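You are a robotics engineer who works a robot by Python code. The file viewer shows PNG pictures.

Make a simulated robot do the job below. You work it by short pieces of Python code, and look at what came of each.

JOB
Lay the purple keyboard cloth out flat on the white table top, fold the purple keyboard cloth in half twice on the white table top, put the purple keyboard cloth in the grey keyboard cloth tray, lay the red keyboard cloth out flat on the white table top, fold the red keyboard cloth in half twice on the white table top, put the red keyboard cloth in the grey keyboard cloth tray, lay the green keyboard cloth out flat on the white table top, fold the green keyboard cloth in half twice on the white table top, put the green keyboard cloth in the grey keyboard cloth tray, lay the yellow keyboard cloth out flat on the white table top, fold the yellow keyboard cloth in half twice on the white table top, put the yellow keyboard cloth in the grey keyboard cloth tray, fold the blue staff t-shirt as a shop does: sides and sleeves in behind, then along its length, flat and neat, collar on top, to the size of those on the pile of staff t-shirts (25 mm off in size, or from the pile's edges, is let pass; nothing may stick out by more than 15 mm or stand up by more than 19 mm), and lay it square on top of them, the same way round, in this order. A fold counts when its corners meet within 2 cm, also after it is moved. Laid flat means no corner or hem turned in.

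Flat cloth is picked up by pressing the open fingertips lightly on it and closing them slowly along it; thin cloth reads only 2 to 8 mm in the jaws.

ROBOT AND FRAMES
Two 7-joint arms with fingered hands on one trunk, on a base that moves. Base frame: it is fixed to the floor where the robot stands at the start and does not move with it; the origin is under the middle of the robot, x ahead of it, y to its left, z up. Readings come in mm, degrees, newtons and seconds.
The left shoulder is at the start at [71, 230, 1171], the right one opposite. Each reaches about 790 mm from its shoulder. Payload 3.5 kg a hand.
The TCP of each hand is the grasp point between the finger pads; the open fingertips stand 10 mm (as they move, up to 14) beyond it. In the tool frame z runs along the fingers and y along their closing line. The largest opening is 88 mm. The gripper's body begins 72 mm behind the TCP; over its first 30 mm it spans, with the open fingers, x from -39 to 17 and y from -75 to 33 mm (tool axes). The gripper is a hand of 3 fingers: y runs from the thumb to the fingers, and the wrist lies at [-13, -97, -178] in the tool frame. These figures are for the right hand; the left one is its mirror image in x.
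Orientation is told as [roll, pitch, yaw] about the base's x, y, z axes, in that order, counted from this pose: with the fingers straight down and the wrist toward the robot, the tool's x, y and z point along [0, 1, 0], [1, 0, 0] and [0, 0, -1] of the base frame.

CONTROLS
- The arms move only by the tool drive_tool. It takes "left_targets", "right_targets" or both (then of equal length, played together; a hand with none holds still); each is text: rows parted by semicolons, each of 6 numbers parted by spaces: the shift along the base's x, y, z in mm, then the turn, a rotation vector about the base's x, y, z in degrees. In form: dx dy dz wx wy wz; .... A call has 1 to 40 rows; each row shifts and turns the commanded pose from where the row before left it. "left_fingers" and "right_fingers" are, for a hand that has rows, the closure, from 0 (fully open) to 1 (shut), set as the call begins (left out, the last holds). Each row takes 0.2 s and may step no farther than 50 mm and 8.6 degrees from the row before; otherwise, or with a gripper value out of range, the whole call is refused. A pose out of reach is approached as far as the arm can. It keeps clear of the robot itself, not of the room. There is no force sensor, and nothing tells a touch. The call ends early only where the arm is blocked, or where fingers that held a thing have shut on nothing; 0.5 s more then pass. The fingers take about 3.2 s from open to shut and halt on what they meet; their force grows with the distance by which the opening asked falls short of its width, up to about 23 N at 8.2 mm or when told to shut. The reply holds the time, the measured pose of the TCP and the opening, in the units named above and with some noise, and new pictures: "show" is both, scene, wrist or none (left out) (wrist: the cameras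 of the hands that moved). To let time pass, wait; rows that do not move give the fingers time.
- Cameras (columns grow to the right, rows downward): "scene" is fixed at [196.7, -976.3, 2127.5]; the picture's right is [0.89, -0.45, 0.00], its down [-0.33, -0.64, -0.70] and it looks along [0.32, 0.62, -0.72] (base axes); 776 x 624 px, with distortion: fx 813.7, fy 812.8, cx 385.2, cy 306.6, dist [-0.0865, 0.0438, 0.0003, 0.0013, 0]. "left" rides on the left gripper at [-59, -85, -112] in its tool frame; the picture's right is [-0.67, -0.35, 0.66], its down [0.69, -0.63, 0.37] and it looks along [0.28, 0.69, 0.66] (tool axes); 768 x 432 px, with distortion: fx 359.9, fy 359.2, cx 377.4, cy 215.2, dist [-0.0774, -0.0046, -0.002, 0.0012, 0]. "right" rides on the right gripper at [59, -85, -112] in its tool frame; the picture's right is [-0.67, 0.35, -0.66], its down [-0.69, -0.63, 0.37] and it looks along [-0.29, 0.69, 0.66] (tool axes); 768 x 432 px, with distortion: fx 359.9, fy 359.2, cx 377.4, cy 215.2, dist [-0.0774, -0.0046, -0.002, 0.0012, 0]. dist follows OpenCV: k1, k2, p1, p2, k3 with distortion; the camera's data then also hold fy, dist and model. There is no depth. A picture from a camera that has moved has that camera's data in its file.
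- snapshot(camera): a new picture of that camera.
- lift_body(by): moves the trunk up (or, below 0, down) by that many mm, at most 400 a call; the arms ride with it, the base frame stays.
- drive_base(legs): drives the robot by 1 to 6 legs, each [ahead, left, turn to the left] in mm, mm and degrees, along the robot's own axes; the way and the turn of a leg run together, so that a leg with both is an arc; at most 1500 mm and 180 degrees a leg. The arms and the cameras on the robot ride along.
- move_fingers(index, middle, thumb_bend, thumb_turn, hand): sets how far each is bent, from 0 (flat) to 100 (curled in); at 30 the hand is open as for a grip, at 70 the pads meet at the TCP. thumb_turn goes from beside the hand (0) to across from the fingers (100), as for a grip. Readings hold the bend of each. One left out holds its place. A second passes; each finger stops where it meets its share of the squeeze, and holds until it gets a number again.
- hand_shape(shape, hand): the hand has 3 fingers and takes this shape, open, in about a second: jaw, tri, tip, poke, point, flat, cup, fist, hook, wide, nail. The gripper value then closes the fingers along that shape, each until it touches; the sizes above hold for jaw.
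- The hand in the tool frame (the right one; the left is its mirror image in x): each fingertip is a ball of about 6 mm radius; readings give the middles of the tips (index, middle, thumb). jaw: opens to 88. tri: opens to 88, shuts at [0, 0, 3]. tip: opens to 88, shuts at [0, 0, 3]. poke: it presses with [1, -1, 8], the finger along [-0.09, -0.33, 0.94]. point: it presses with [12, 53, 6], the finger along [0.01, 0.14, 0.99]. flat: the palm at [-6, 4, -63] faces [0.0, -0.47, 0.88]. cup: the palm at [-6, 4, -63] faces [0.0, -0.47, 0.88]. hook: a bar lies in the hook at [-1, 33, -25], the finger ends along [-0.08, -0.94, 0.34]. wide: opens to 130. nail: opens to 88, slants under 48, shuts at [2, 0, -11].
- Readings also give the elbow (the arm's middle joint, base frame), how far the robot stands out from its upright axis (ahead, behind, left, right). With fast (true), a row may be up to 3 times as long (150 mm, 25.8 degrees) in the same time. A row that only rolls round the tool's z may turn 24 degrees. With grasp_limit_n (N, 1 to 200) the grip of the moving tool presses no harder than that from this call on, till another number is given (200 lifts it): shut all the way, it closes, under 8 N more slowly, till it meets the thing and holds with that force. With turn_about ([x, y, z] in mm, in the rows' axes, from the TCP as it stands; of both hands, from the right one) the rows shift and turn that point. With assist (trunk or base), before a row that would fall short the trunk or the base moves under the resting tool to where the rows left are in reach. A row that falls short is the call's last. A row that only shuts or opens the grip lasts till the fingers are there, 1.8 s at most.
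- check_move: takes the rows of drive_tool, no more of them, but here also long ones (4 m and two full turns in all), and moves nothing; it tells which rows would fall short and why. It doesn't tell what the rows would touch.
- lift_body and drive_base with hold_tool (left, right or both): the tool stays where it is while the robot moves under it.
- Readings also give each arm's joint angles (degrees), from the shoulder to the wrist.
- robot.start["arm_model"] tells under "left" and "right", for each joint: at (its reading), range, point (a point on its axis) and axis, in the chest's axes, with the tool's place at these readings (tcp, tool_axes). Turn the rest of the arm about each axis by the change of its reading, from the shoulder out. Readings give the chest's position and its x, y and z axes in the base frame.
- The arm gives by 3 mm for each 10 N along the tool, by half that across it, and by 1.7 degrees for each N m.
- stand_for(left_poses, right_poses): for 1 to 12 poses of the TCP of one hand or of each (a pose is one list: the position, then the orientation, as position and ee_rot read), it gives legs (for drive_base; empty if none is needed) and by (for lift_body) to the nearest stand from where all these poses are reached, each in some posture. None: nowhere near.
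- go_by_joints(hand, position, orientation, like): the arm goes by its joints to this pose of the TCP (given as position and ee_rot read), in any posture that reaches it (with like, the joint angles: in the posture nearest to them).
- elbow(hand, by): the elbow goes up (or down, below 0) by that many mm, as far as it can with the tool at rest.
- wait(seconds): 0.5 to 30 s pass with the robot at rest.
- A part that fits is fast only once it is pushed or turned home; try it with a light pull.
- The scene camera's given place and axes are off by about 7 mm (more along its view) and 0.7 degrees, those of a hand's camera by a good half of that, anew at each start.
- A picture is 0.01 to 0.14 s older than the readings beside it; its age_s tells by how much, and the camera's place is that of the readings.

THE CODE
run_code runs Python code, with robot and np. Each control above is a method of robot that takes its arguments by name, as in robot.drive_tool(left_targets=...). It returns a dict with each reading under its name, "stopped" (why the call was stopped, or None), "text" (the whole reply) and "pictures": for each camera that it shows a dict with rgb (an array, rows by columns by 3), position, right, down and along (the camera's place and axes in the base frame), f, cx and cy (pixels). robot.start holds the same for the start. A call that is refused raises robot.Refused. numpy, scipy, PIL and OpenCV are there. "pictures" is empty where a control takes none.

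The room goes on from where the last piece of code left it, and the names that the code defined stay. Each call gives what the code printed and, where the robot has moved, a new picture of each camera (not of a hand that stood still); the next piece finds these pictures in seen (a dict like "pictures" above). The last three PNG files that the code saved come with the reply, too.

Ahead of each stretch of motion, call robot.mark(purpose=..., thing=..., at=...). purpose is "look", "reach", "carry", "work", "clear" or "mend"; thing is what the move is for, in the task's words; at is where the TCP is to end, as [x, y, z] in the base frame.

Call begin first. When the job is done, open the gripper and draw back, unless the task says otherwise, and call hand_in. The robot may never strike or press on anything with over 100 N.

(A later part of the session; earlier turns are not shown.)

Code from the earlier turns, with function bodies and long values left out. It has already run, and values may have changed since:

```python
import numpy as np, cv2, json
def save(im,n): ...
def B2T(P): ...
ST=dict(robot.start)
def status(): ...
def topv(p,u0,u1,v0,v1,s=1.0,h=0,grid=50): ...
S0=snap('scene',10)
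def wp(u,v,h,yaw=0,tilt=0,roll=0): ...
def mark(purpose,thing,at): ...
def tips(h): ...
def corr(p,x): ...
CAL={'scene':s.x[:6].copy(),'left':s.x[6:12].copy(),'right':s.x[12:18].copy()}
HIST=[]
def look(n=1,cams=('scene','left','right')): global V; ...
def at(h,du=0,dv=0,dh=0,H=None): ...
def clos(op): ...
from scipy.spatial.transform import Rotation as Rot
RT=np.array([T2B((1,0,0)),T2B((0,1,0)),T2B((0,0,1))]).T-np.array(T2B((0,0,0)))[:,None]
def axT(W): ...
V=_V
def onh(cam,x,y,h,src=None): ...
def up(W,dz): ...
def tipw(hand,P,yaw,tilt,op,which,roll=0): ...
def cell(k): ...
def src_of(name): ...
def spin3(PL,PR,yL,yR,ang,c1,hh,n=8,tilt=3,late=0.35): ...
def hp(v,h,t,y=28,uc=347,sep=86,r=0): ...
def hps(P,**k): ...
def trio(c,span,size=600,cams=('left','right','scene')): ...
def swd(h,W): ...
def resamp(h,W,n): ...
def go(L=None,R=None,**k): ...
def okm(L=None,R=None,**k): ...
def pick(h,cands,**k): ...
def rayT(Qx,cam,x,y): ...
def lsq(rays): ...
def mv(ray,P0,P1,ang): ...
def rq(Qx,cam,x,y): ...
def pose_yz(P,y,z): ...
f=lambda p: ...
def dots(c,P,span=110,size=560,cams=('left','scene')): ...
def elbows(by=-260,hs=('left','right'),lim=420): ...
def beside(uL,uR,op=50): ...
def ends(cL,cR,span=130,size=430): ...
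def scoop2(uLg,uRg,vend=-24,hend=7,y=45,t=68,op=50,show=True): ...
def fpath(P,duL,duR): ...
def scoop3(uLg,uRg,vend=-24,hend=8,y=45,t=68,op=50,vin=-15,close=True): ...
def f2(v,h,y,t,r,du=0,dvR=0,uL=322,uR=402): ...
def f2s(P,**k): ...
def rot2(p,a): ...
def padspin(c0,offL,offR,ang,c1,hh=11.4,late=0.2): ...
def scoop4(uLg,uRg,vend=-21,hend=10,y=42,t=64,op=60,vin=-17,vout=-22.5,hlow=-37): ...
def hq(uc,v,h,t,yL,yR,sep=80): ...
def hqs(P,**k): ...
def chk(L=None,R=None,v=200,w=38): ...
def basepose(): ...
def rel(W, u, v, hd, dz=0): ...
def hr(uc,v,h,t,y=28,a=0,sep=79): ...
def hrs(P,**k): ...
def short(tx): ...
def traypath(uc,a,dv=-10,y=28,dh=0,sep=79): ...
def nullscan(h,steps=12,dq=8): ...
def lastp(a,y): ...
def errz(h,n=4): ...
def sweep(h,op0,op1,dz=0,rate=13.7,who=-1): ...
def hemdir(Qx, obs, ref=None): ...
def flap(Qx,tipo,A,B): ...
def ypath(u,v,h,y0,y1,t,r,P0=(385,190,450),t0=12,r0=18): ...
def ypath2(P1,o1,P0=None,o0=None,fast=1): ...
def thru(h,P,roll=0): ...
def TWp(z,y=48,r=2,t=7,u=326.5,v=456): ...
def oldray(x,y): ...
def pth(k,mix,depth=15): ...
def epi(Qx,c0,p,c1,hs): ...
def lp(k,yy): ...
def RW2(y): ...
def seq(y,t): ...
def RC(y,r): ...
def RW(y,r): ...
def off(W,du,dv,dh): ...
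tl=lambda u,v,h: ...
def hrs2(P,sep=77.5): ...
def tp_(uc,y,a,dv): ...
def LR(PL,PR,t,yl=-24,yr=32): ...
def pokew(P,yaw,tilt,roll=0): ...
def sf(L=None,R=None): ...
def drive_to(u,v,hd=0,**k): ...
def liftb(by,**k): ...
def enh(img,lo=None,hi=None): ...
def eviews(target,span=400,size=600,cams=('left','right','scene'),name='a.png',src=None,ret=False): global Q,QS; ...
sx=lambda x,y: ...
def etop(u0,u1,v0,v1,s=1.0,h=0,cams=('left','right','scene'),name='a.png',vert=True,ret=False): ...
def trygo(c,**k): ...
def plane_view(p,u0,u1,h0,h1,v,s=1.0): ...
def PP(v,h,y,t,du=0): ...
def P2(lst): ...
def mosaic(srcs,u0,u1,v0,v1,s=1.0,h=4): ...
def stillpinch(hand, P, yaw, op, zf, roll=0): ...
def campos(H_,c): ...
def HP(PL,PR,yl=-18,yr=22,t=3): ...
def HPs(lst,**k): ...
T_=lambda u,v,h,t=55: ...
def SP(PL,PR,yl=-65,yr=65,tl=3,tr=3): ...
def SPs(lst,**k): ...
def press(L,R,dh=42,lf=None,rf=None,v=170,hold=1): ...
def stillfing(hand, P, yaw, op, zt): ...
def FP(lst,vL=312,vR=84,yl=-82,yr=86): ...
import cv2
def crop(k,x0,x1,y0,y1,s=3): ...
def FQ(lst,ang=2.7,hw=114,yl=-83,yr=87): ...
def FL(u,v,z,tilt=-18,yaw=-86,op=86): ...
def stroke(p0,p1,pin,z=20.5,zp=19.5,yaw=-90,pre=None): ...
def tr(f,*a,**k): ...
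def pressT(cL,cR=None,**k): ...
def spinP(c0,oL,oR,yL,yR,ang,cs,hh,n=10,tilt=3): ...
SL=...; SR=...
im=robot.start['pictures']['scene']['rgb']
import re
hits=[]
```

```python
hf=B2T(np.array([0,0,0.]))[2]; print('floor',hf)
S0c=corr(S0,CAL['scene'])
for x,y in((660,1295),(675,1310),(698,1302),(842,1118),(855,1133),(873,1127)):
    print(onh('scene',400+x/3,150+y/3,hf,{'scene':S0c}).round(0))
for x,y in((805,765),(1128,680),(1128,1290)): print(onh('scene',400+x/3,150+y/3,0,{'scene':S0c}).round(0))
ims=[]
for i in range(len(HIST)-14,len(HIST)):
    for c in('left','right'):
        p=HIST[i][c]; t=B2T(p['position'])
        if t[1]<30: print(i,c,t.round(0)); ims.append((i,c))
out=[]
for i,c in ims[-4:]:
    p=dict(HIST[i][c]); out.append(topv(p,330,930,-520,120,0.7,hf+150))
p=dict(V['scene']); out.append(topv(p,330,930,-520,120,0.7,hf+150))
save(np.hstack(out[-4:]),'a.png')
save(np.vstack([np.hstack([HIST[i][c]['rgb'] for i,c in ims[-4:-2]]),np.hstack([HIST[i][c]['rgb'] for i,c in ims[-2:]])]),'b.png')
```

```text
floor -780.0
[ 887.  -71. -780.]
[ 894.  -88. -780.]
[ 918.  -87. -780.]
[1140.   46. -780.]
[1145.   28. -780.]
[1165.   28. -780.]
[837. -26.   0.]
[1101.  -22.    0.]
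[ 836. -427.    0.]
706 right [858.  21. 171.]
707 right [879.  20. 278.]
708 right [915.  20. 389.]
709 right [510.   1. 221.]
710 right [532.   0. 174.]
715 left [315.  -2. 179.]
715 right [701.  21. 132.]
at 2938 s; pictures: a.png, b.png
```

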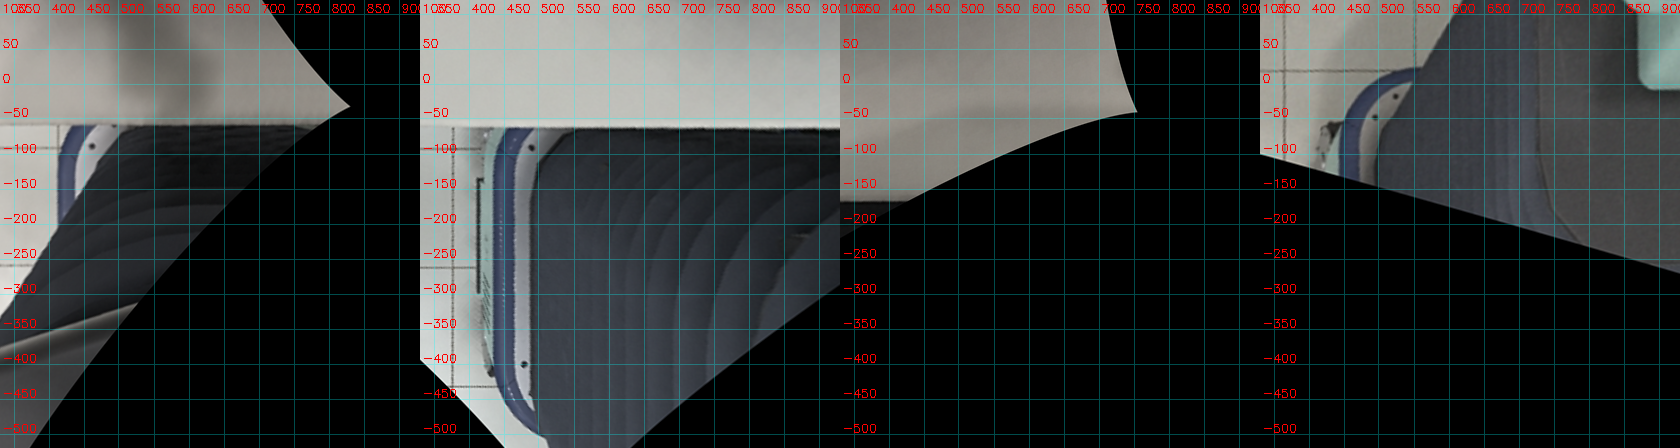

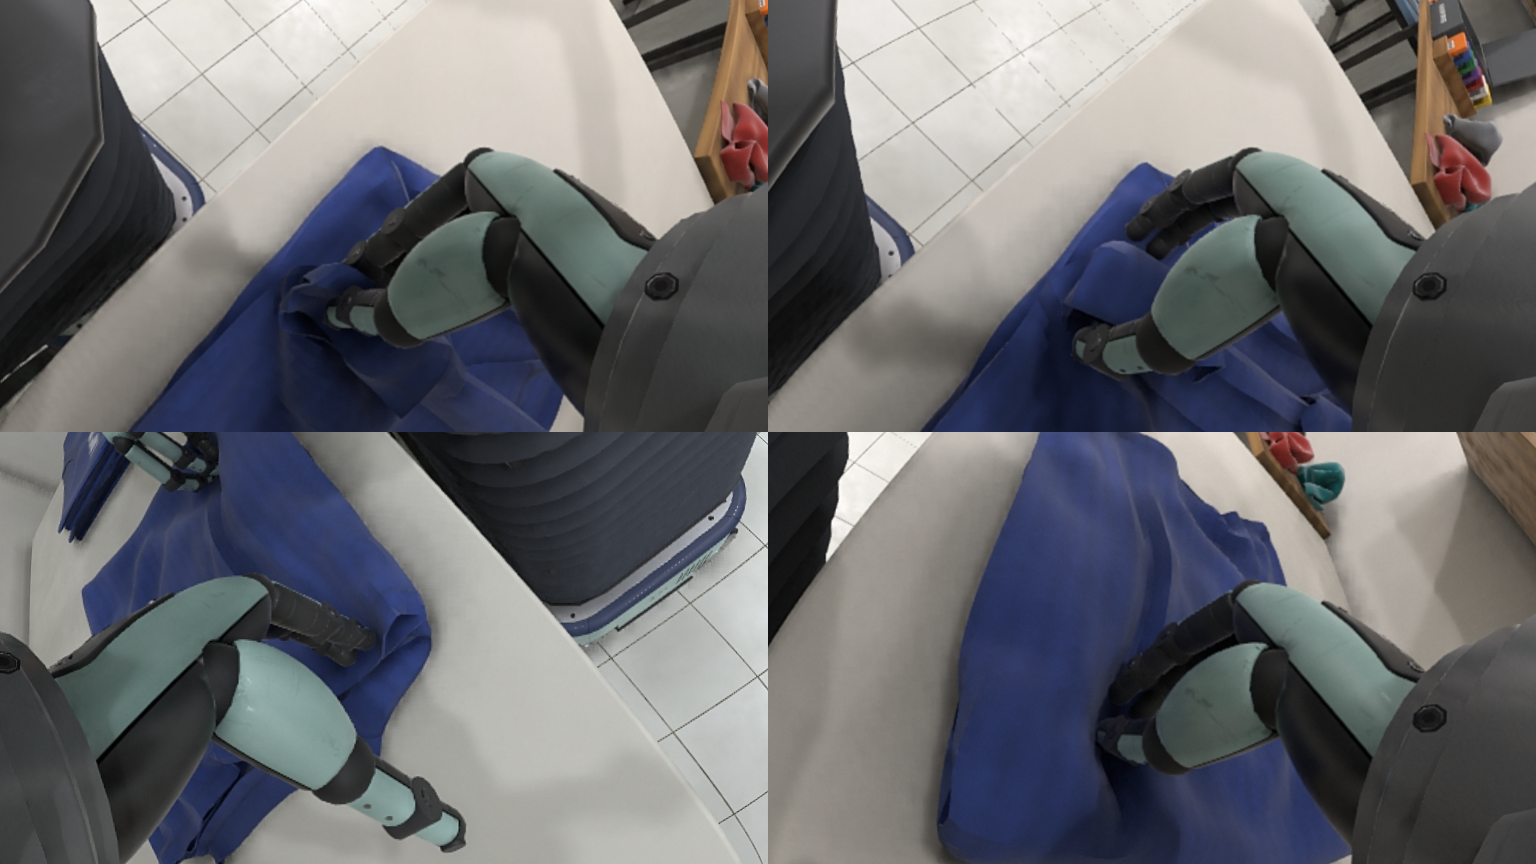

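```python
mark('reach','blue staff t-shirt',(660,100,100))
trygo([([wp(520,110,100,y,0,0)],[wp(690,110,100,-y,0,0)]) for y in(-75,-82,-88)],lf=clos(10),rf=clos(10),v=170,hold=1)
status(); look(3)
save(np.hstack([etop(420,780,0,420,2.4,14,cams=(c,),ret=True) for c in('left','right')]),'a.png')
def WX(u,v,h,th,yaw0=0,roll0=0,tilt0=-20,dy=0):
    # grasp orientation turned about the table's u axis so that the tilt becomes about th; dy = extra yaw of the whole packet
    W=wp(u,v,h,yaw0,tilt0,roll0); ax=RT@np.array([1.,0,0])
    return (W[0],Rot.from_euler('z',dy,degrees=True).as_matrix()@Rot.from_rotvec(ax*np.radians(th-tilt0)).as_matrix()@W[1])
print(np.abs(WX(0,0,0,40)[1]-wp(0,0,0,0,40,0)[1]).max())
for (bu,bv,hd) in((612,-210,-15),(612,-215,-22),(615,-220,-28)):
  for dz in(0,60):
    for th in(40,55):
      for y0,r0 in((0,0),(-15,-10)):
        L=rel(WX(892,440,385,th,y0,r0),bu,bv,hd,dz); R=rel(WX(1122,435,385,th),bu,bv,hd,dz)
        preL=rel(WX(800,300,385,th,y0,r0),bu,bv,hd,dz); preR=rel(WX(1030,300,385,th),bu,bv,hd,dz)
        ok,n,tx=chk([preL,L],[preR,R],250,43)
        print(bu,bv,hd,dz,th,y0,ok,n,'' if ok else ' | '.join(l[:130] for l in tx.split('\n') if 'fingertips' not in l))
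```

```text
left T [519.1 110.4  99.3] ytr [-75.    0.1  -0. ] open 9.5 err [-0.9  0.4 -0.7] elbow [247.1  74.1 507. ] q [ 129.   61. -141.  140.    7.  -13.   94.]
right T [688.7 110.7 100.9] ytr [75.  -0.   0.2] open 8.4 err [-1.3  0.7  0.9] elbow [965.9  95.5 505. ] q [ 128.   52. -134.  138.   15.  -17.   97.]
t 2940.6 base [ 626.6 -231.1] -0.4 chest [ 625.8 -204.3  340.9] bow 10.1 [-199.0, 255.0] stopped None
1.1657341758564144e-14
612 -210 -15 0 40 0 False 18 left hand would fall short: row 2, 3, 4, 5, 6 (row 2: joint 4 at its end (1 is at the shoulder); short by 17.0 mm and 3.0 degrees;
612 -210 -15 0 40 -15 False 17 left hand would fall short: row 2, 3, 4 (row 2: joint 3, 4 at its end (1 is at the shoulder); short by 8.0 mm and 1.0 degrees; ano
612 -210 -15 0 55 0 False 19 left hand would fall short: row 2, 3, 4, 5, 6, 7, 8 (row 2: joint 4 at its end (1 is at the shoulder); short by 19.0 mm and 4.0 de | right hand would fall short: row 3, 4, 5 (row 3: joint 3, 4 at its end (1 is at the shoulder); short by 25.0 mm and 4.0 degrees; a
612 -210 -15 0 55 -15 False 17 left hand would fall short: row 2, 3, 4, 5, 6 (row 2: joint 3, 4 at its end (1 is at the shoulder); short by 18.0 mm and 3.0 degre
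612 -210 -15 60 40 0 False 18 left hand would fall short: row 2, 3, 4, 5, 6 (row 2: joint 3, 4 at its end (1 is at the shoulder); short by 8.0 mm and 2.0 degree
612 -210 -15 60 40 -15 False 16 left hand would fall short: row 2, 3, 4 (row 2: joint 4 at its end (1 is at the shoulder); short by 11.0 mm and 2.0 degrees; anoth
612 -210 -15 60 55 0 False 19 left hand would fall short: row 2, 3, 4, 5, 6, 7, 8 (row 2: joint 3, 4 at its end (1 is at the shoulder); short by 10.0 mm and 3.0 | right hand would fall short: row 3, 4, 5 (row 3: joint 3, 4 at its end (1 is at the shoulder); short by 17.0 mm and 3.0 degrees; a
612 -210 -15 60 55 -15 False 17 left hand would fall short: row 2, 3, 4, 5, 6 (row 2: joint 3, 4 at its end (1 is at the shoulder); short by 11.0 mm and 3.0 degre
612 -215 -22 0 40 0 False 19 left hand would fall short: row 2, 3, 4, 5, 6, 7 (row 2: joint 4 at its end (1 is at the shoulder); short by 19.0 mm and 4.0 degre
612 -215 -22 0 40 -15 False 17 left hand would fall short: row 2, 3, 4, 5 (row 2: joint 3, 4 at its end (1 is at the shoulder); short by 18.0 mm and 3.0 degrees;
612 -215 -22 0 55 0 False 20 left hand would fall short: row 2, 3, 4, 5, 6, 7, 8, 9 (row 2: joint 4 at its end (1 is at the shoulder); short by 19.0 mm and 4.0
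612 -215 -22 0 55 -15 False 18 left hand would fall short: row 2, 3, 4, 5, 6, 7 (row 2: joint 3, 4 at its end (1 is at the shoulder); short by 22.0 mm and 4.0 de
612 -215 -22 60 40 0 False 19 left hand would fall short: row 2, 3, 4, 5, 6, 7 (row 2: joint 3, 4 at its end (1 is at the shoulder); short by 10.0 mm and 3.0 de
612 -215 -22 60 40 -15 False 17 left hand would fall short: row 2, 3, 4, 5 (row 2: joint 3, 4 at its end (1 is at the shoulder); short by 11.0 mm and 3.0 degrees;
612 -215 -22 60 55 0 False 20 left hand would fall short: row 2, 3, 4, 5, 6, 7, 8, 9 (row 2: joint 4 at its end (1 is at the shoulder); short by 14.0 mm and 4.0
612 -215 -22 60 55 -15 False 18 left hand would fall short: row 2, 3, 4, 5, 6, 7 (row 2: joint 4 at its end (1 is at the shoulder); short by 16.0 mm and 4.0 degre
615 -220 -28 0 40 0 False 20 left hand would fall short: row 2, 3, 4, 5, 6, 7, 8, 9 (row 2: joint 3, 4 at its end (1 is at the shoulder); short by 18.0 mm and 
615 -220 -28 0 40 -15 False 18 left hand would fall short: row 2, 3, 4, 5, 6, 7 (row 2: joint 4 at its end (1 is at the shoulder); short by 22.0 mm and 4.0 degre
615 -220 -28 0 55 0 False 21 left hand would fall short: row 2, 3, 4, 5, 6, 7, 8, 9, 10, 11 (row 2: joint 4 at its end (1 is at the shoulder); short by 19.0 mm
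615 -220 -28 0 55 -15 False 19 left hand would fall short: row 2, 3, 4, 5, 6, 7, 8, 9 (row 2: joint 3, 4 at its end (1 is at the shoulder); short by 22.0 mm and 
615 -220 -28 60 40 0 False 20 left hand would fall short: row 2, 3, 4, 5, 6, 7, 8, 9 (row 2: joint 3, 4 at its end (1 is at the shoulder); short by 9.0 mm and 3
615 -220 -28 60 40 -15 False 18 left hand would fall short: row 2, 3, 4, 5, 6, 7 (row 2: joint 3, 4 at its end (1 is at the shoulder); short by 15.0 mm and 4.0 de
615 -220 -28 60 55 0 False 21 left hand would fall short: row 2, 3, 4, 5, 6, 7, 8, 9, 10, 11 (row 2: joint 3, 4 at its end (1 is at the shoulder); short by 12.0
615 -220 -28 60 55 -15 False 19 left hand would fall short: row 2, 3, 4, 5, 6, 7, 8, 9 (row 2: joint 4 at its end (1 is at the shoulder); short by 16.0 mm and 4.0
at 2941 s; pictures: scene, right, left, a.png
```

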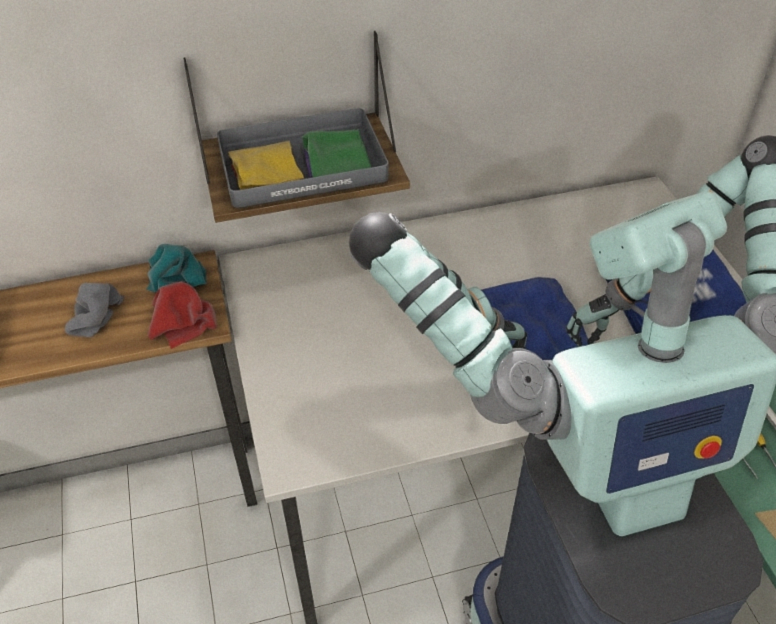

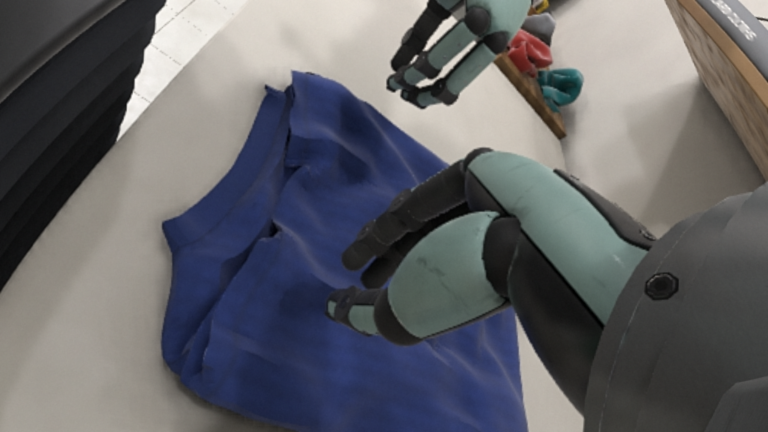

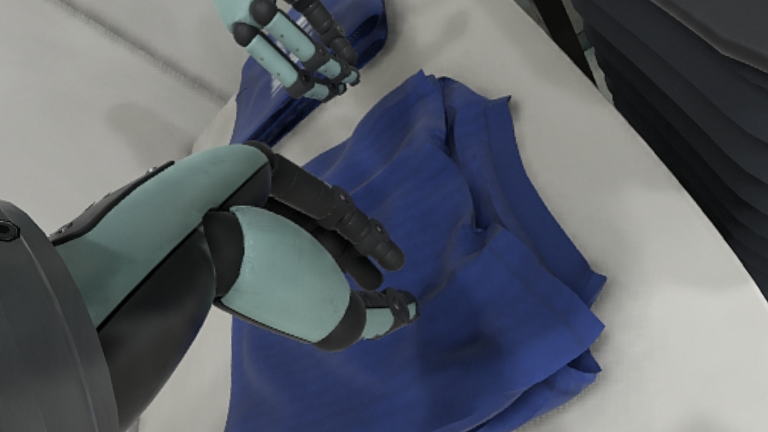

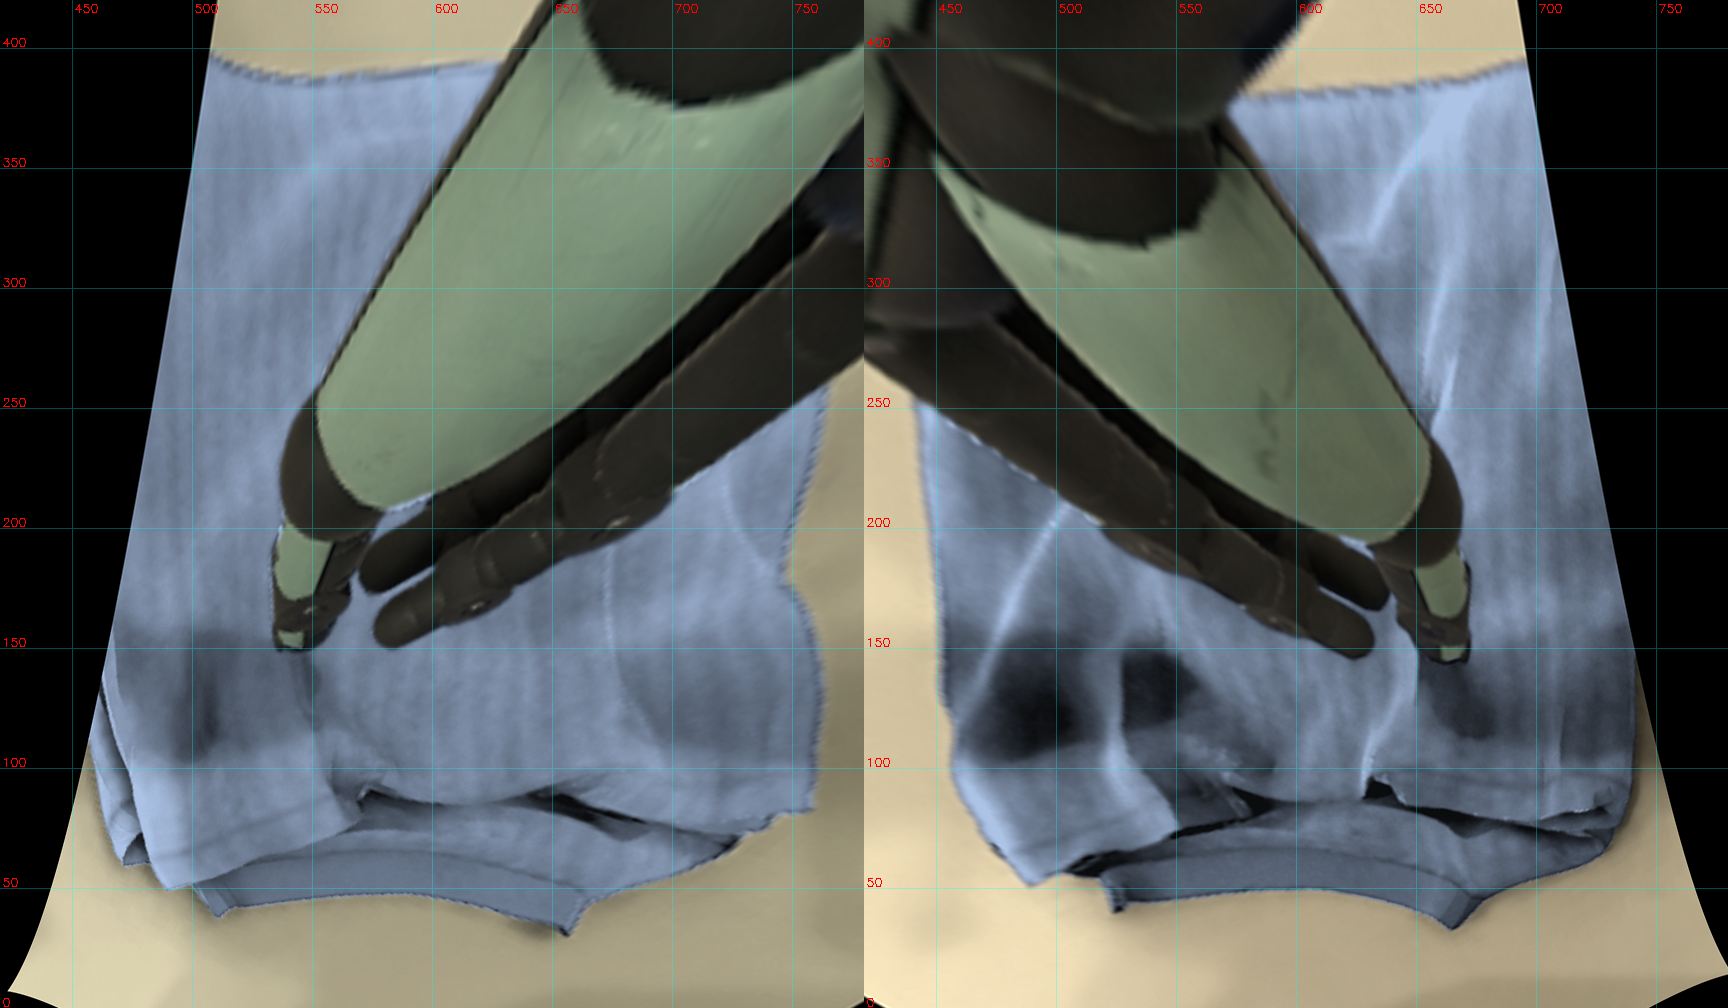

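```python
mark('work','blue staff t-shirt',(505,105,18))
trygo([([wp(528,102,45,-80,3,0),wp(528,102,17,-80,3,0)],[wp(660,118,45,80,3,0),wp(660,118,16,80,3,0)])],v=[110,50],hold=1)
print(tips('left')[:,2],tips('right')[:,2],errz('left'),errz('right'))
tr(go,L=[wp(506,109,17,-83,3,0)],v=35,hold=1); print(errz('left'))
trygo([([at('left',H=45),wp(520,110,100,-75,0,0)],[at('right',H=45),wp(690,110,100,75,0,0)])],v=90,hold=1)
look(3)
save(np.hstack([etop(420,780,0,220,2.4,14,cams=(c,),ret=True) for c in('left','right')]),'a.png')
```

```text
[13.9 14.2 15. ] [14.4 16.3 14.4] [-0.7 -0.1  0.6] [-1.3  0.7  2.2]
[ 0.3 -0.2  0.5]
at 2948 s; pictures: scene, a.png
```

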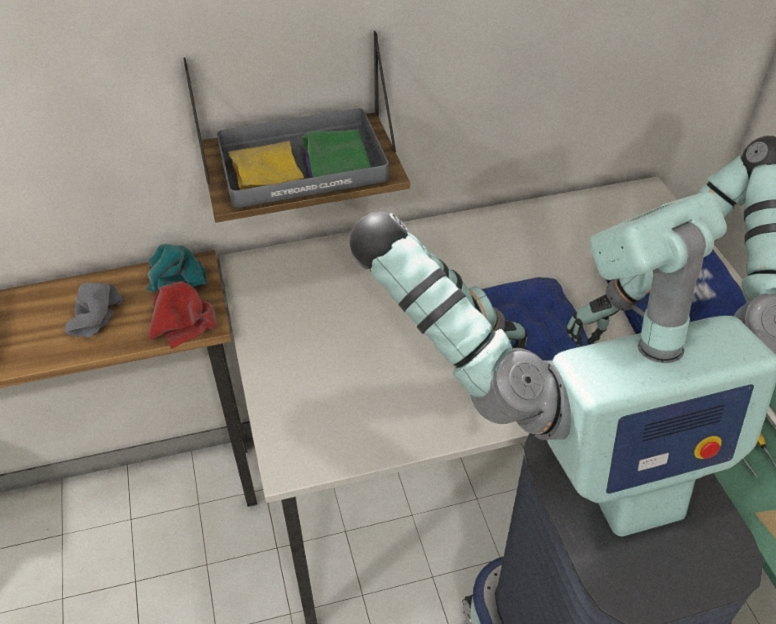

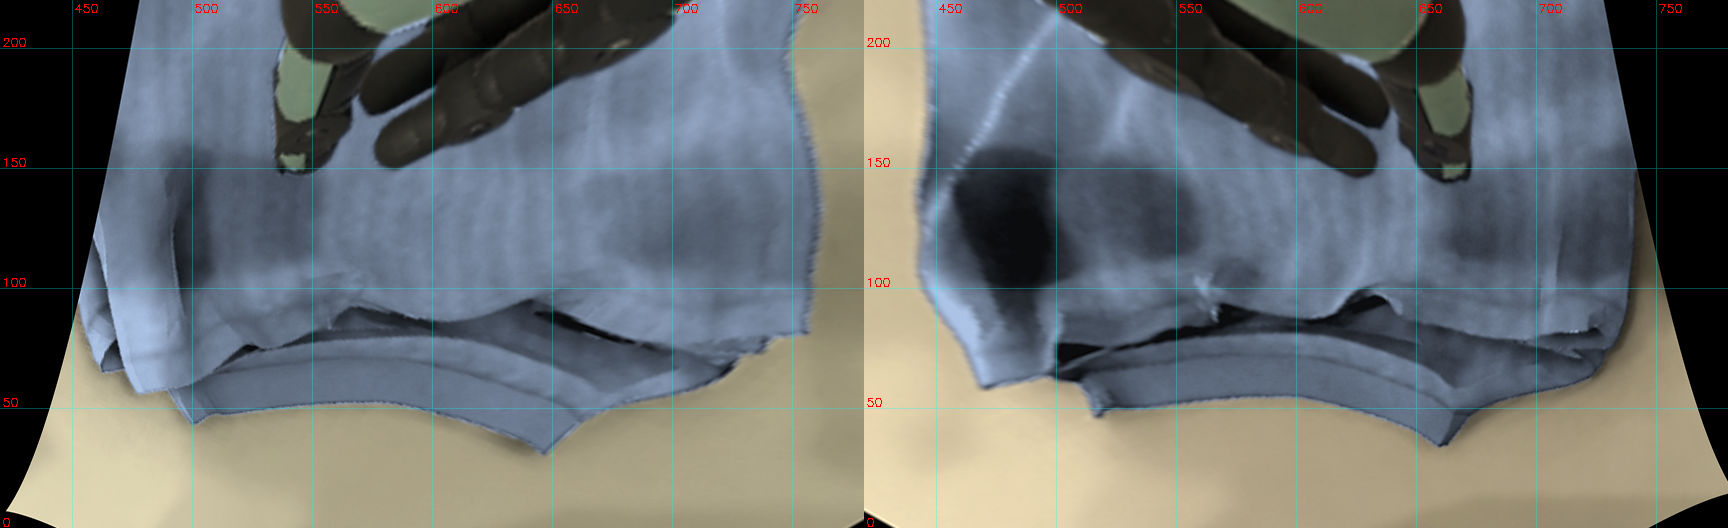

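```python
mark('reach','blue staff t-shirt',(715,365,14))
trygo([([wp(500,230,110,-42,0,0),wp(486,372,70,-8,-8,0)],[wp(705,230,110,40,0,0),wp(714,372,70,0,-8,0)])],lf=clos(38),rf=clos(38),v=170,hold=1)
status(); look(3)
save(np.hstack([etop(420,780,250,430,2.4,14,cams=(c,),ret=True) for c in('left','right')]),'a.png')
save(np.hstack([eviews((490,375,10),span=180,size=600,cams=('left','right'),ret=True),eviews((715,375,10),span=180,size=600,cams=('right',),ret=True)]),'b.png')
def short(tx): return ' | '.join(l[:150] for l in tx.split('\n') if 'fingertips' not in l)
for (bu,bv,hd) in((612,-210,-15),(612,-215,-22),(615,-220,-28)):
  for dz in(0,60):
    for th in(40,55):
        y0=-8
        L=rel(WX(892,440,385,th,y0),bu,bv,hd,dz); R=rel(WX(1122,435,385,th),bu,bv,hd,dz)
        ok,n,tx=chk([WX(500,380,385,th-10,y0),L],[WX(730,380,385,th-10),R],250,43)
        print(bu,bv,hd,dz,th,ok,n,'' if ok else short(tx))
```

```text
left T [485.4 372.   69.8] ytr [-8.2 -8.5 -0.2] open 36.6 err [-0.6  0.  -0.2] elbow [354.4 132.3 470. ] q [ 123.   37. -141.   88.   98.  -23.   76.]
right T [713.7 372.8  71.2] ytr [ 0.1 -8.3 -0.1] open 36.4 err [-0.3  0.8  1.2] elbow [872.7 140.4 454. ] q [ 120.   32. -132.   84.   97.  -37.   92.]
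t 2950.7 base [ 626.6 -231.1] -0.4 chest [ 625.7 -202.8  339.4] bow 10.2 [-199.0, 255.0] stopped None
612 -210 -15 0 40 True 19 
612 -210 -15 0 55 True 19 
612 -210 -15 60 40 True 20 
612 -210 -15 60 55 True 20 
612 -215 -22 0 40 True 18 
612 -215 -22 0 55 True 18 
612 -215 -22 60 40 True 19 
612 -215 -22 60 55 True 19 
615 -220 -28 0 40 True 18 
615 -220 -28 0 55 True 18 
615 -220 -28 60 40 True 19 
615 -220 -28 60 55 True 19
at 2951 s; pictures: scene, right, left, a.png, b.png
```

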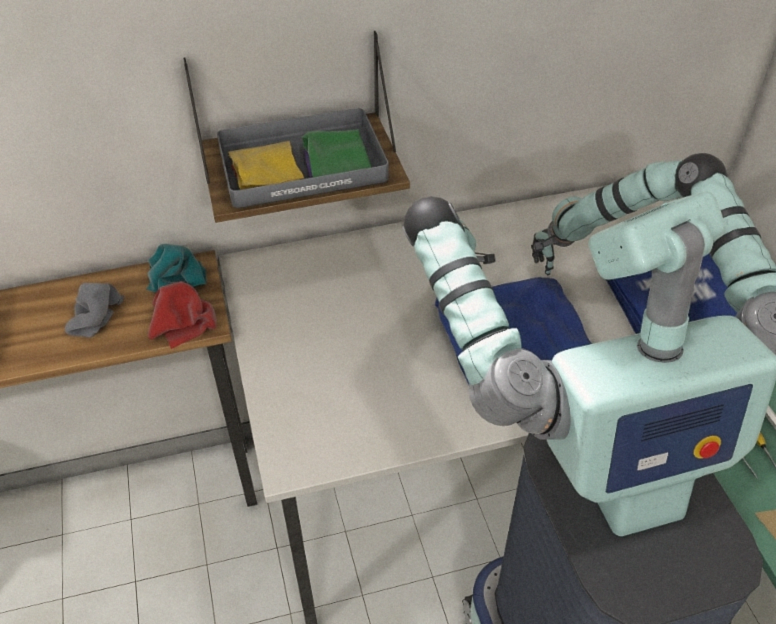

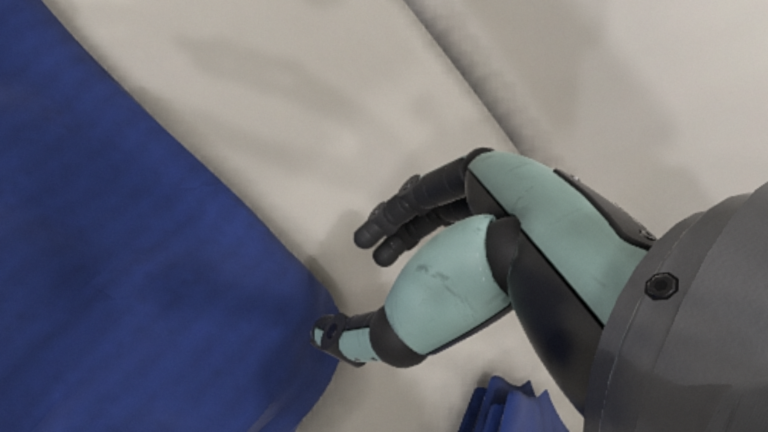

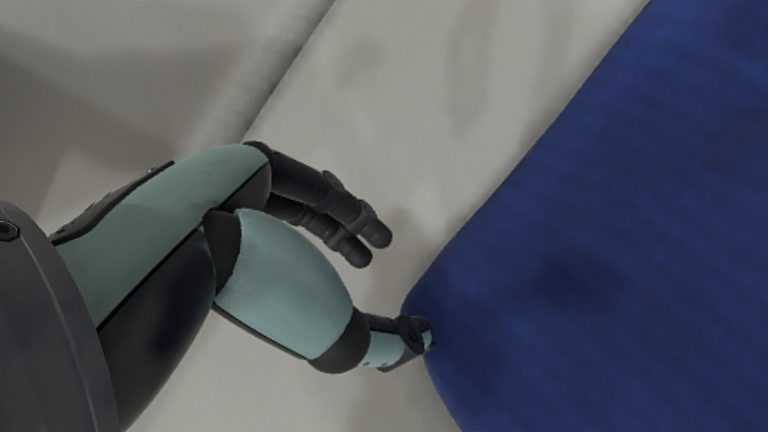

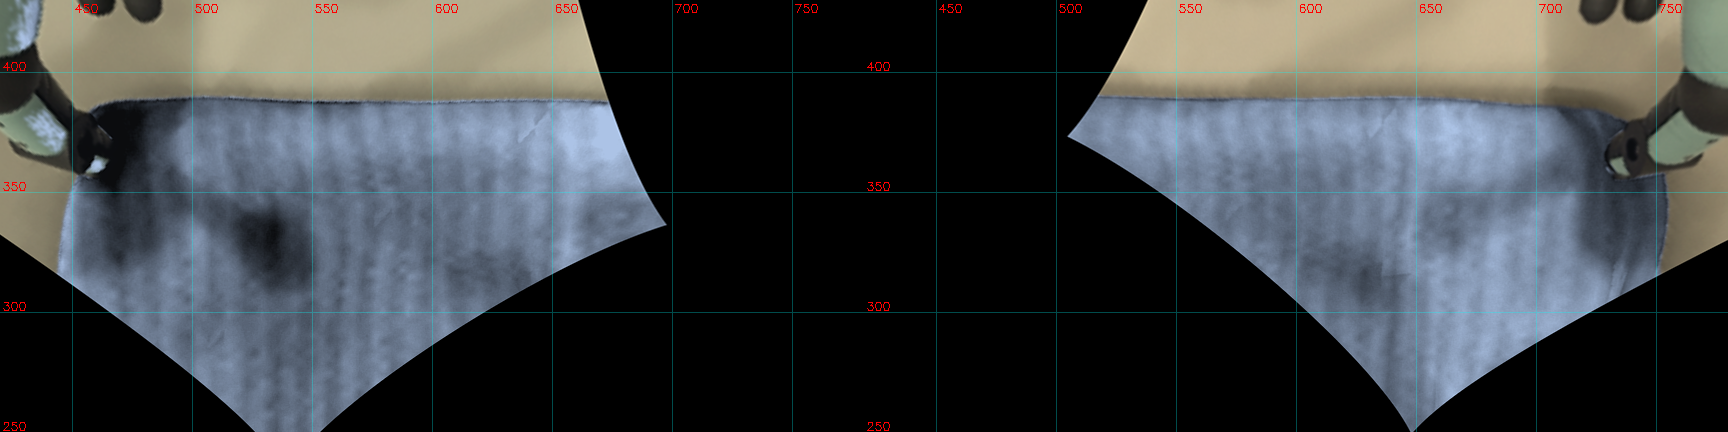

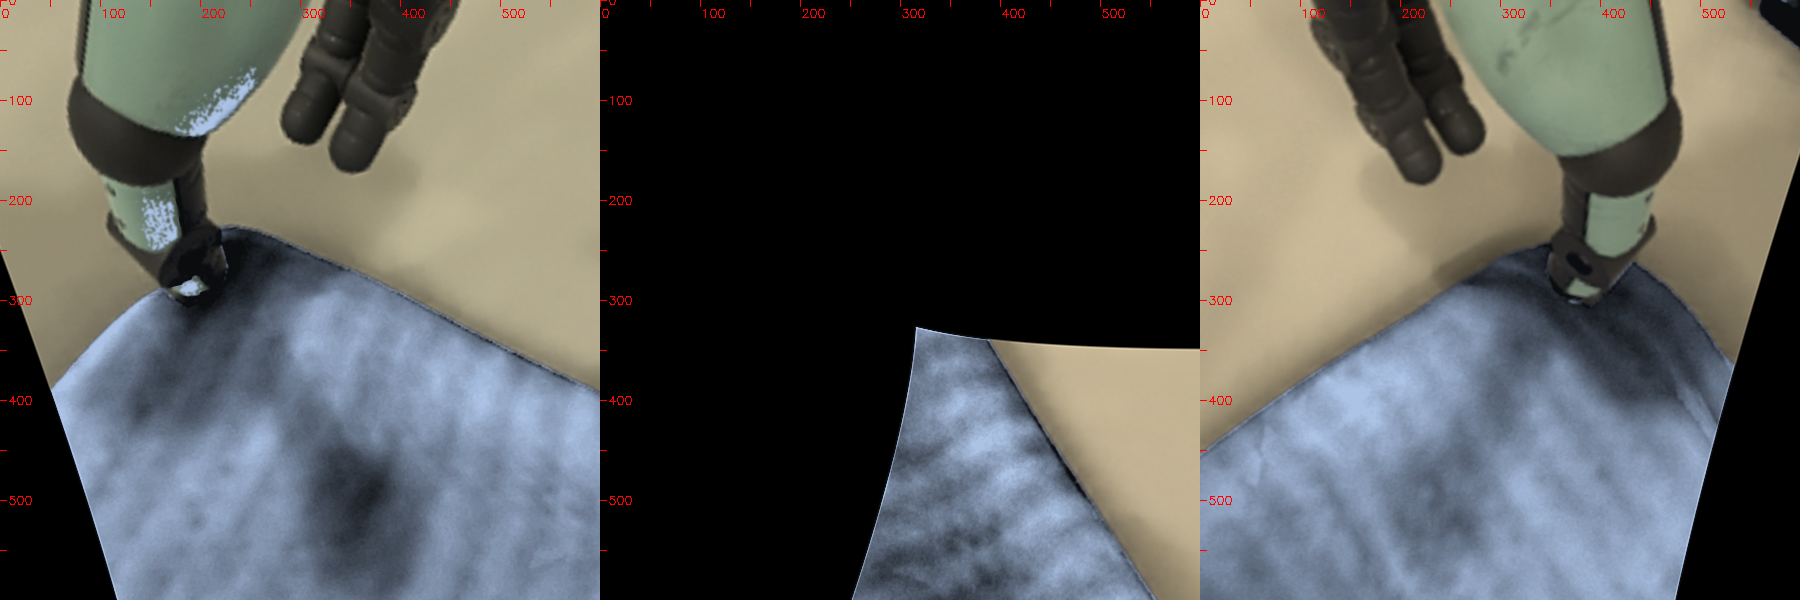

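```python
GL0,_,tL=stillpinch('left',(481,350,15.2),-6,38,6.1); GR0,_,tR=stillpinch('right',(717,347,14.6),0,38,5.5)
GL1=tipw('left',(481,350,15.0),-6,-21,8,'thumb'); GR1=tipw('right',(717,347,14.3),0,-21,8,'thumb')
print(tL,tR,B2T(GL0[0]),B2T(GL1[0]),B2T(GR0[0]),B2T(GR1[0]))
ok,n,tx=chk([up(GL0,12),GL0,GL1],[up(GR0,12),GR0,GR1],100); print(ok,short(tx)); assert ok
go(L=[up(GL0,14),GL0],R=[up(GR0,14),GR0],v=[70,25],hold=1)
print(tips('left'),tips('right'),errz('left'),errz('right'))
look(1); A=np.hstack([eviews((483,372,8),span=150,size=520,cams=('left',),ret=True),eviews((717,370,8),span=150,size=520,cams=('right',),ret=True)])
tr(go,L=GL1,R=GR1,lf=1.0,rf=1.0,v=13,w=10,ease=False,hold=5)
print(tips('left'),tips('right'),errz('left'),errz('right'))
look(1); B=np.hstack([eviews((483,362,8),span=150,size=520,cams=('left',),ret=True),eviews((717,360,8),span=150,size=520,cams=('right',),ret=True)])
pL=B2T(GL1[0]); pR=B2T(GR1[0])
mark('carry','blue staff t-shirt',(1120,105,55))
tr(go,L=WX(pL[0],pL[1]-4,70,-12,-6,0,-21),R=WX(pR[0],pR[1]-4,70,-12,0,0,-21),v=50,hold=1)
status(); print(tips('left'),tips('right'))
look(2); C=np.hstack([eviews((490,345,50),span=220,size=520,cams=('left',),ret=True),eviews((710,345,50),span=220,size=520,cams=('right',),ret=True)])
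save(np.vstack([A,B,C]),'a.png')
```

```text
-8.200000000000024 -8.200000000000024 [483.7 375.3  12.9] [482.1 360.7  13.6] [717.  372.4  12.3] [717.  357.7  12.9]
True every row is in reach
[[490.7 399.4   7.2]
 [477.4 400.3   7.3]
 [480.8 349.3  15.3]] [[712.4 397.6   7.1]
 [725.3 397.7   7.9]
 [716.2 347.1  15.5]] [-0.2 -0.   1. ] [-0.2  1.2  2.3]
[[487.4 361.3   9.9]
 [472.7 360.6  10.4]
 [482.4 346.3  15.9]] [[711.1 358.7   9.3]
 [725.8 358.6  10.1]
 [716.9 346.7  16.2]] [ 0.4 -0.6  1.1] [-0.3 -0.1  1.7]
left T [482.  356.8  69.2] ytr [ -5.7 -12.3   1.1] open 0.0 err [-0.1  0.1 -0.8] elbow [305.4 132.2 438. ] q [ 113.   46. -123.   89.   96.  -44.   79.]
right T [717.5 354.2  71.2] ytr [  0.  -12.4   0. ] open 0.0 err [0.5 0.5 1.2] elbow [908.2 141.7 437. ] q [ 114.   38. -121.   87.   98.  -48.   90.]
t 2957.6 base [ 626.6 -231.1] -0.4 chest [ 625.7 -203.3  341.3] bow 10.1 [-199.0, 255.0] stopped None
[[486.9 358.7  64.6]
 [474.4 356.2  65.6]
 [481.8 343.   68.2]] [[711.9 356.1  66.1]
 [727.3 356.   65.9]
 [717.7 343.2  71.1]]
at 2958 s; pictures: scene, right, left, a.png
```

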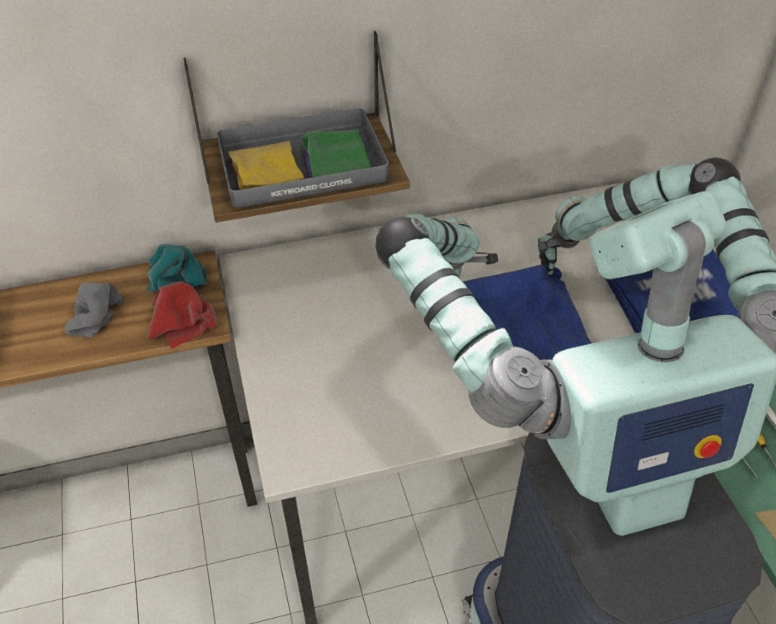

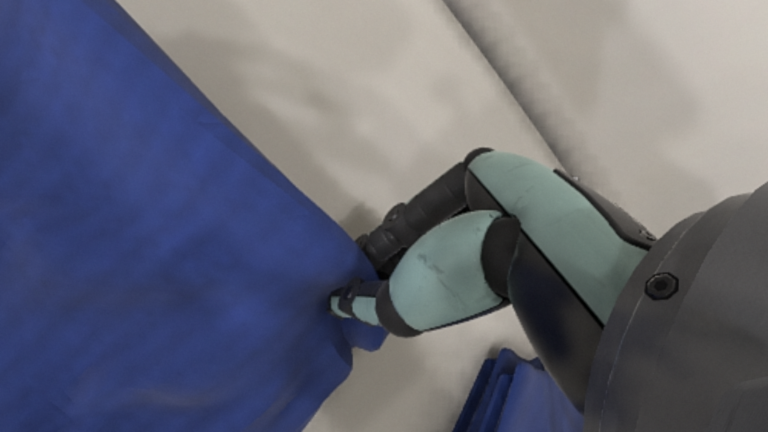

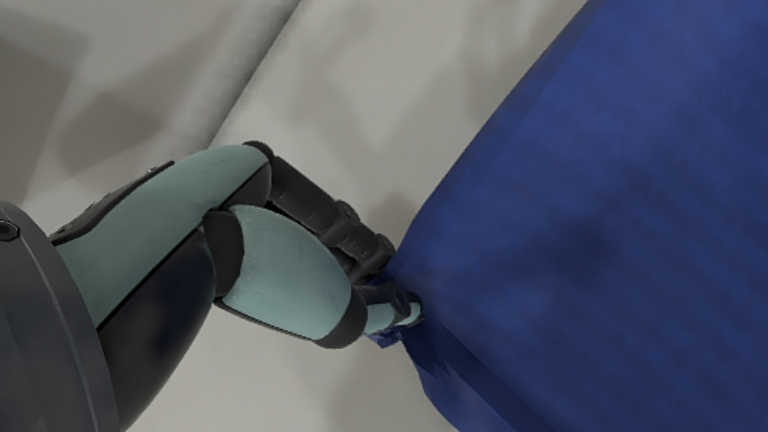

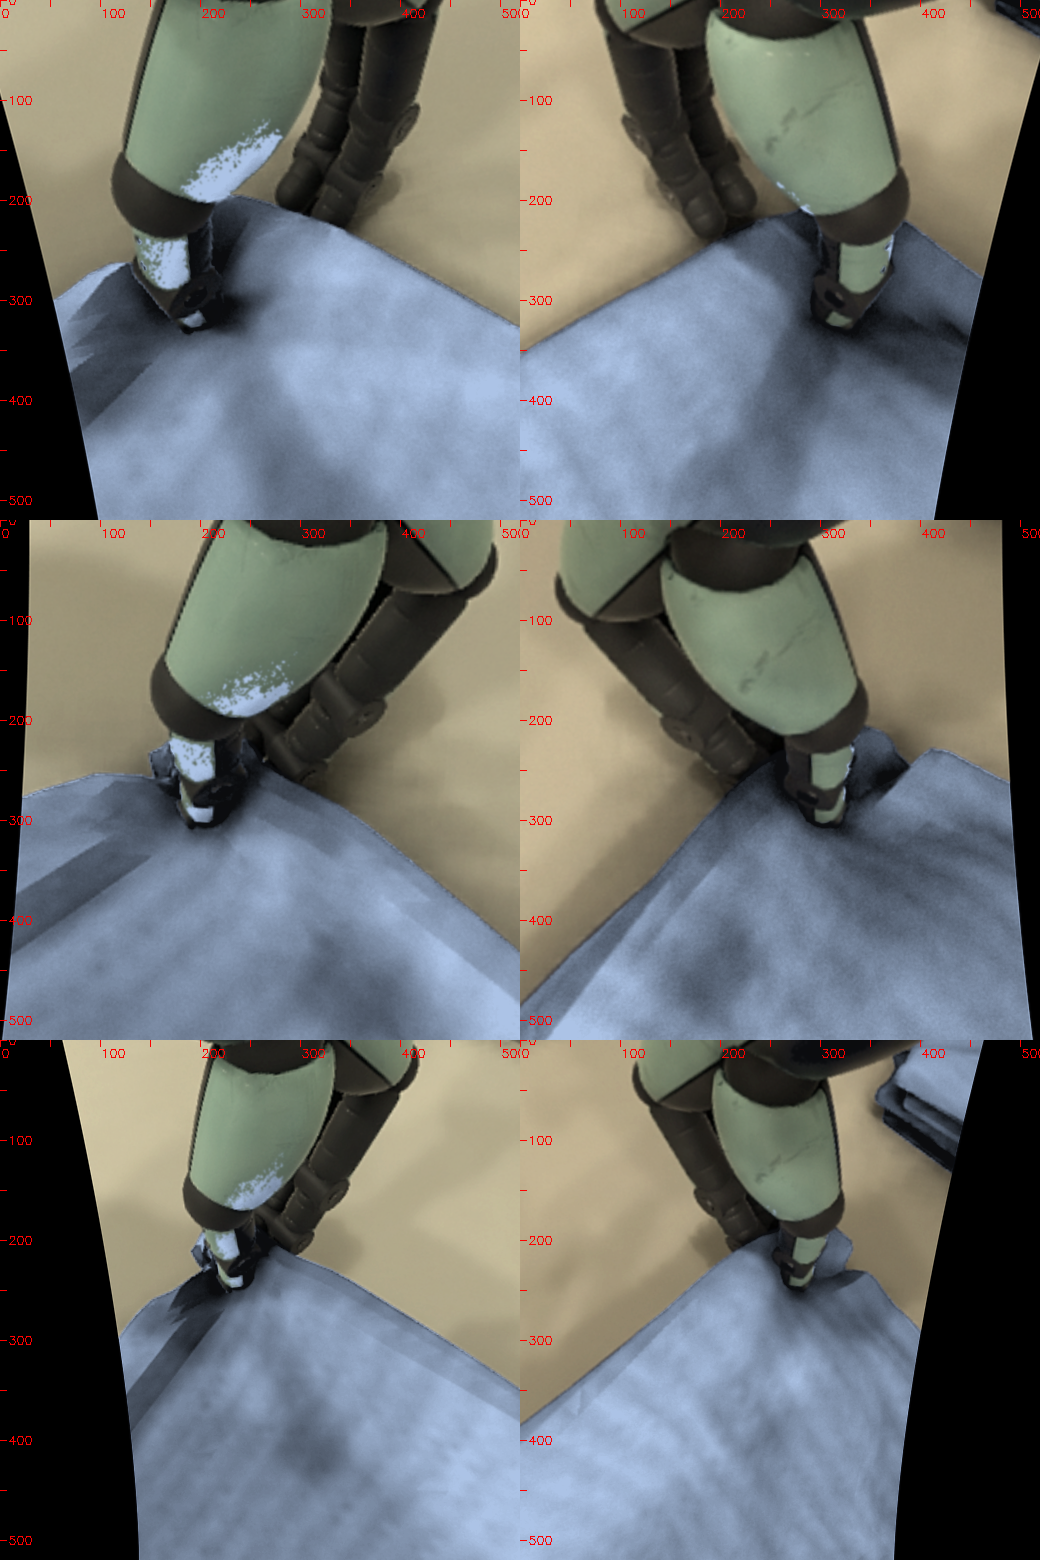

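```python
HW=(pR[0]-pL[0])/2; print(HW)
def PK(u,v,h,th,dy=0,hw=None,dh=0):
    hw=hw or HW; a=np.radians(dy); d=np.array([np.cos(a),np.sin(a)])*hw
    return WX(u-d[0],v-d[1],h+dh,th,-6,0,-21,dy),WX(u+d[0],v+d[1],h-dh-1.5,th,0,0,-21,dy)
def PKs(lst):
    a=[PK(*x) for x in lst]; return [x[0] for x in a],[x[1] for x in a]
L_,R_=PKs([(600,345,150,-5),(600,345,260,8),(600,365,360,20),(600,385,405,26)])
trygo([(L_,R_)],v=100,hold=3)
status(); print(tips('left'),tips('right')); look(3)
save(np.hstack([enh(V['left']['rgb']),enh(V['right']['rgb'])]),'a.png')
save(crop('scene',380,720,100,400,4),'b.png')
```

```text
117.43947684722374
left T [483.2 384.3 404.5] ytr [-6.1 25.8  4.9] open 0.0 err [ 0.7 -0.7 -0.5] elbow [260.8  22.8 574. ] q [ 147.   63. -120.  104.   81.  -56.   94.]
right T [716.9 385.4 404.5] ytr [-0.1 26.1 -0.1] open 0.0 err [-0.5  0.4  1. ] elbow [945.6  36.1 586. ] q [ 148.   54. -119.  101.   84.  -60.  107.]
t 2962.8 base [ 626.6 -231.1] -0.4 chest [ 625.7 -203.9  340.9] bow 10.1 [-199.0, 255.0] stopped None
[[488.6 388.3 401.6]
 [475.6 386.1 401.2]
 [483.  374.8 395.9]] [[711.4 390.9 402.5]
 [726.8 390.  401.5]
 [716.3 378.8 398.1]]
at 2964 s; pictures: scene, right, left, a.png, b.png
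```

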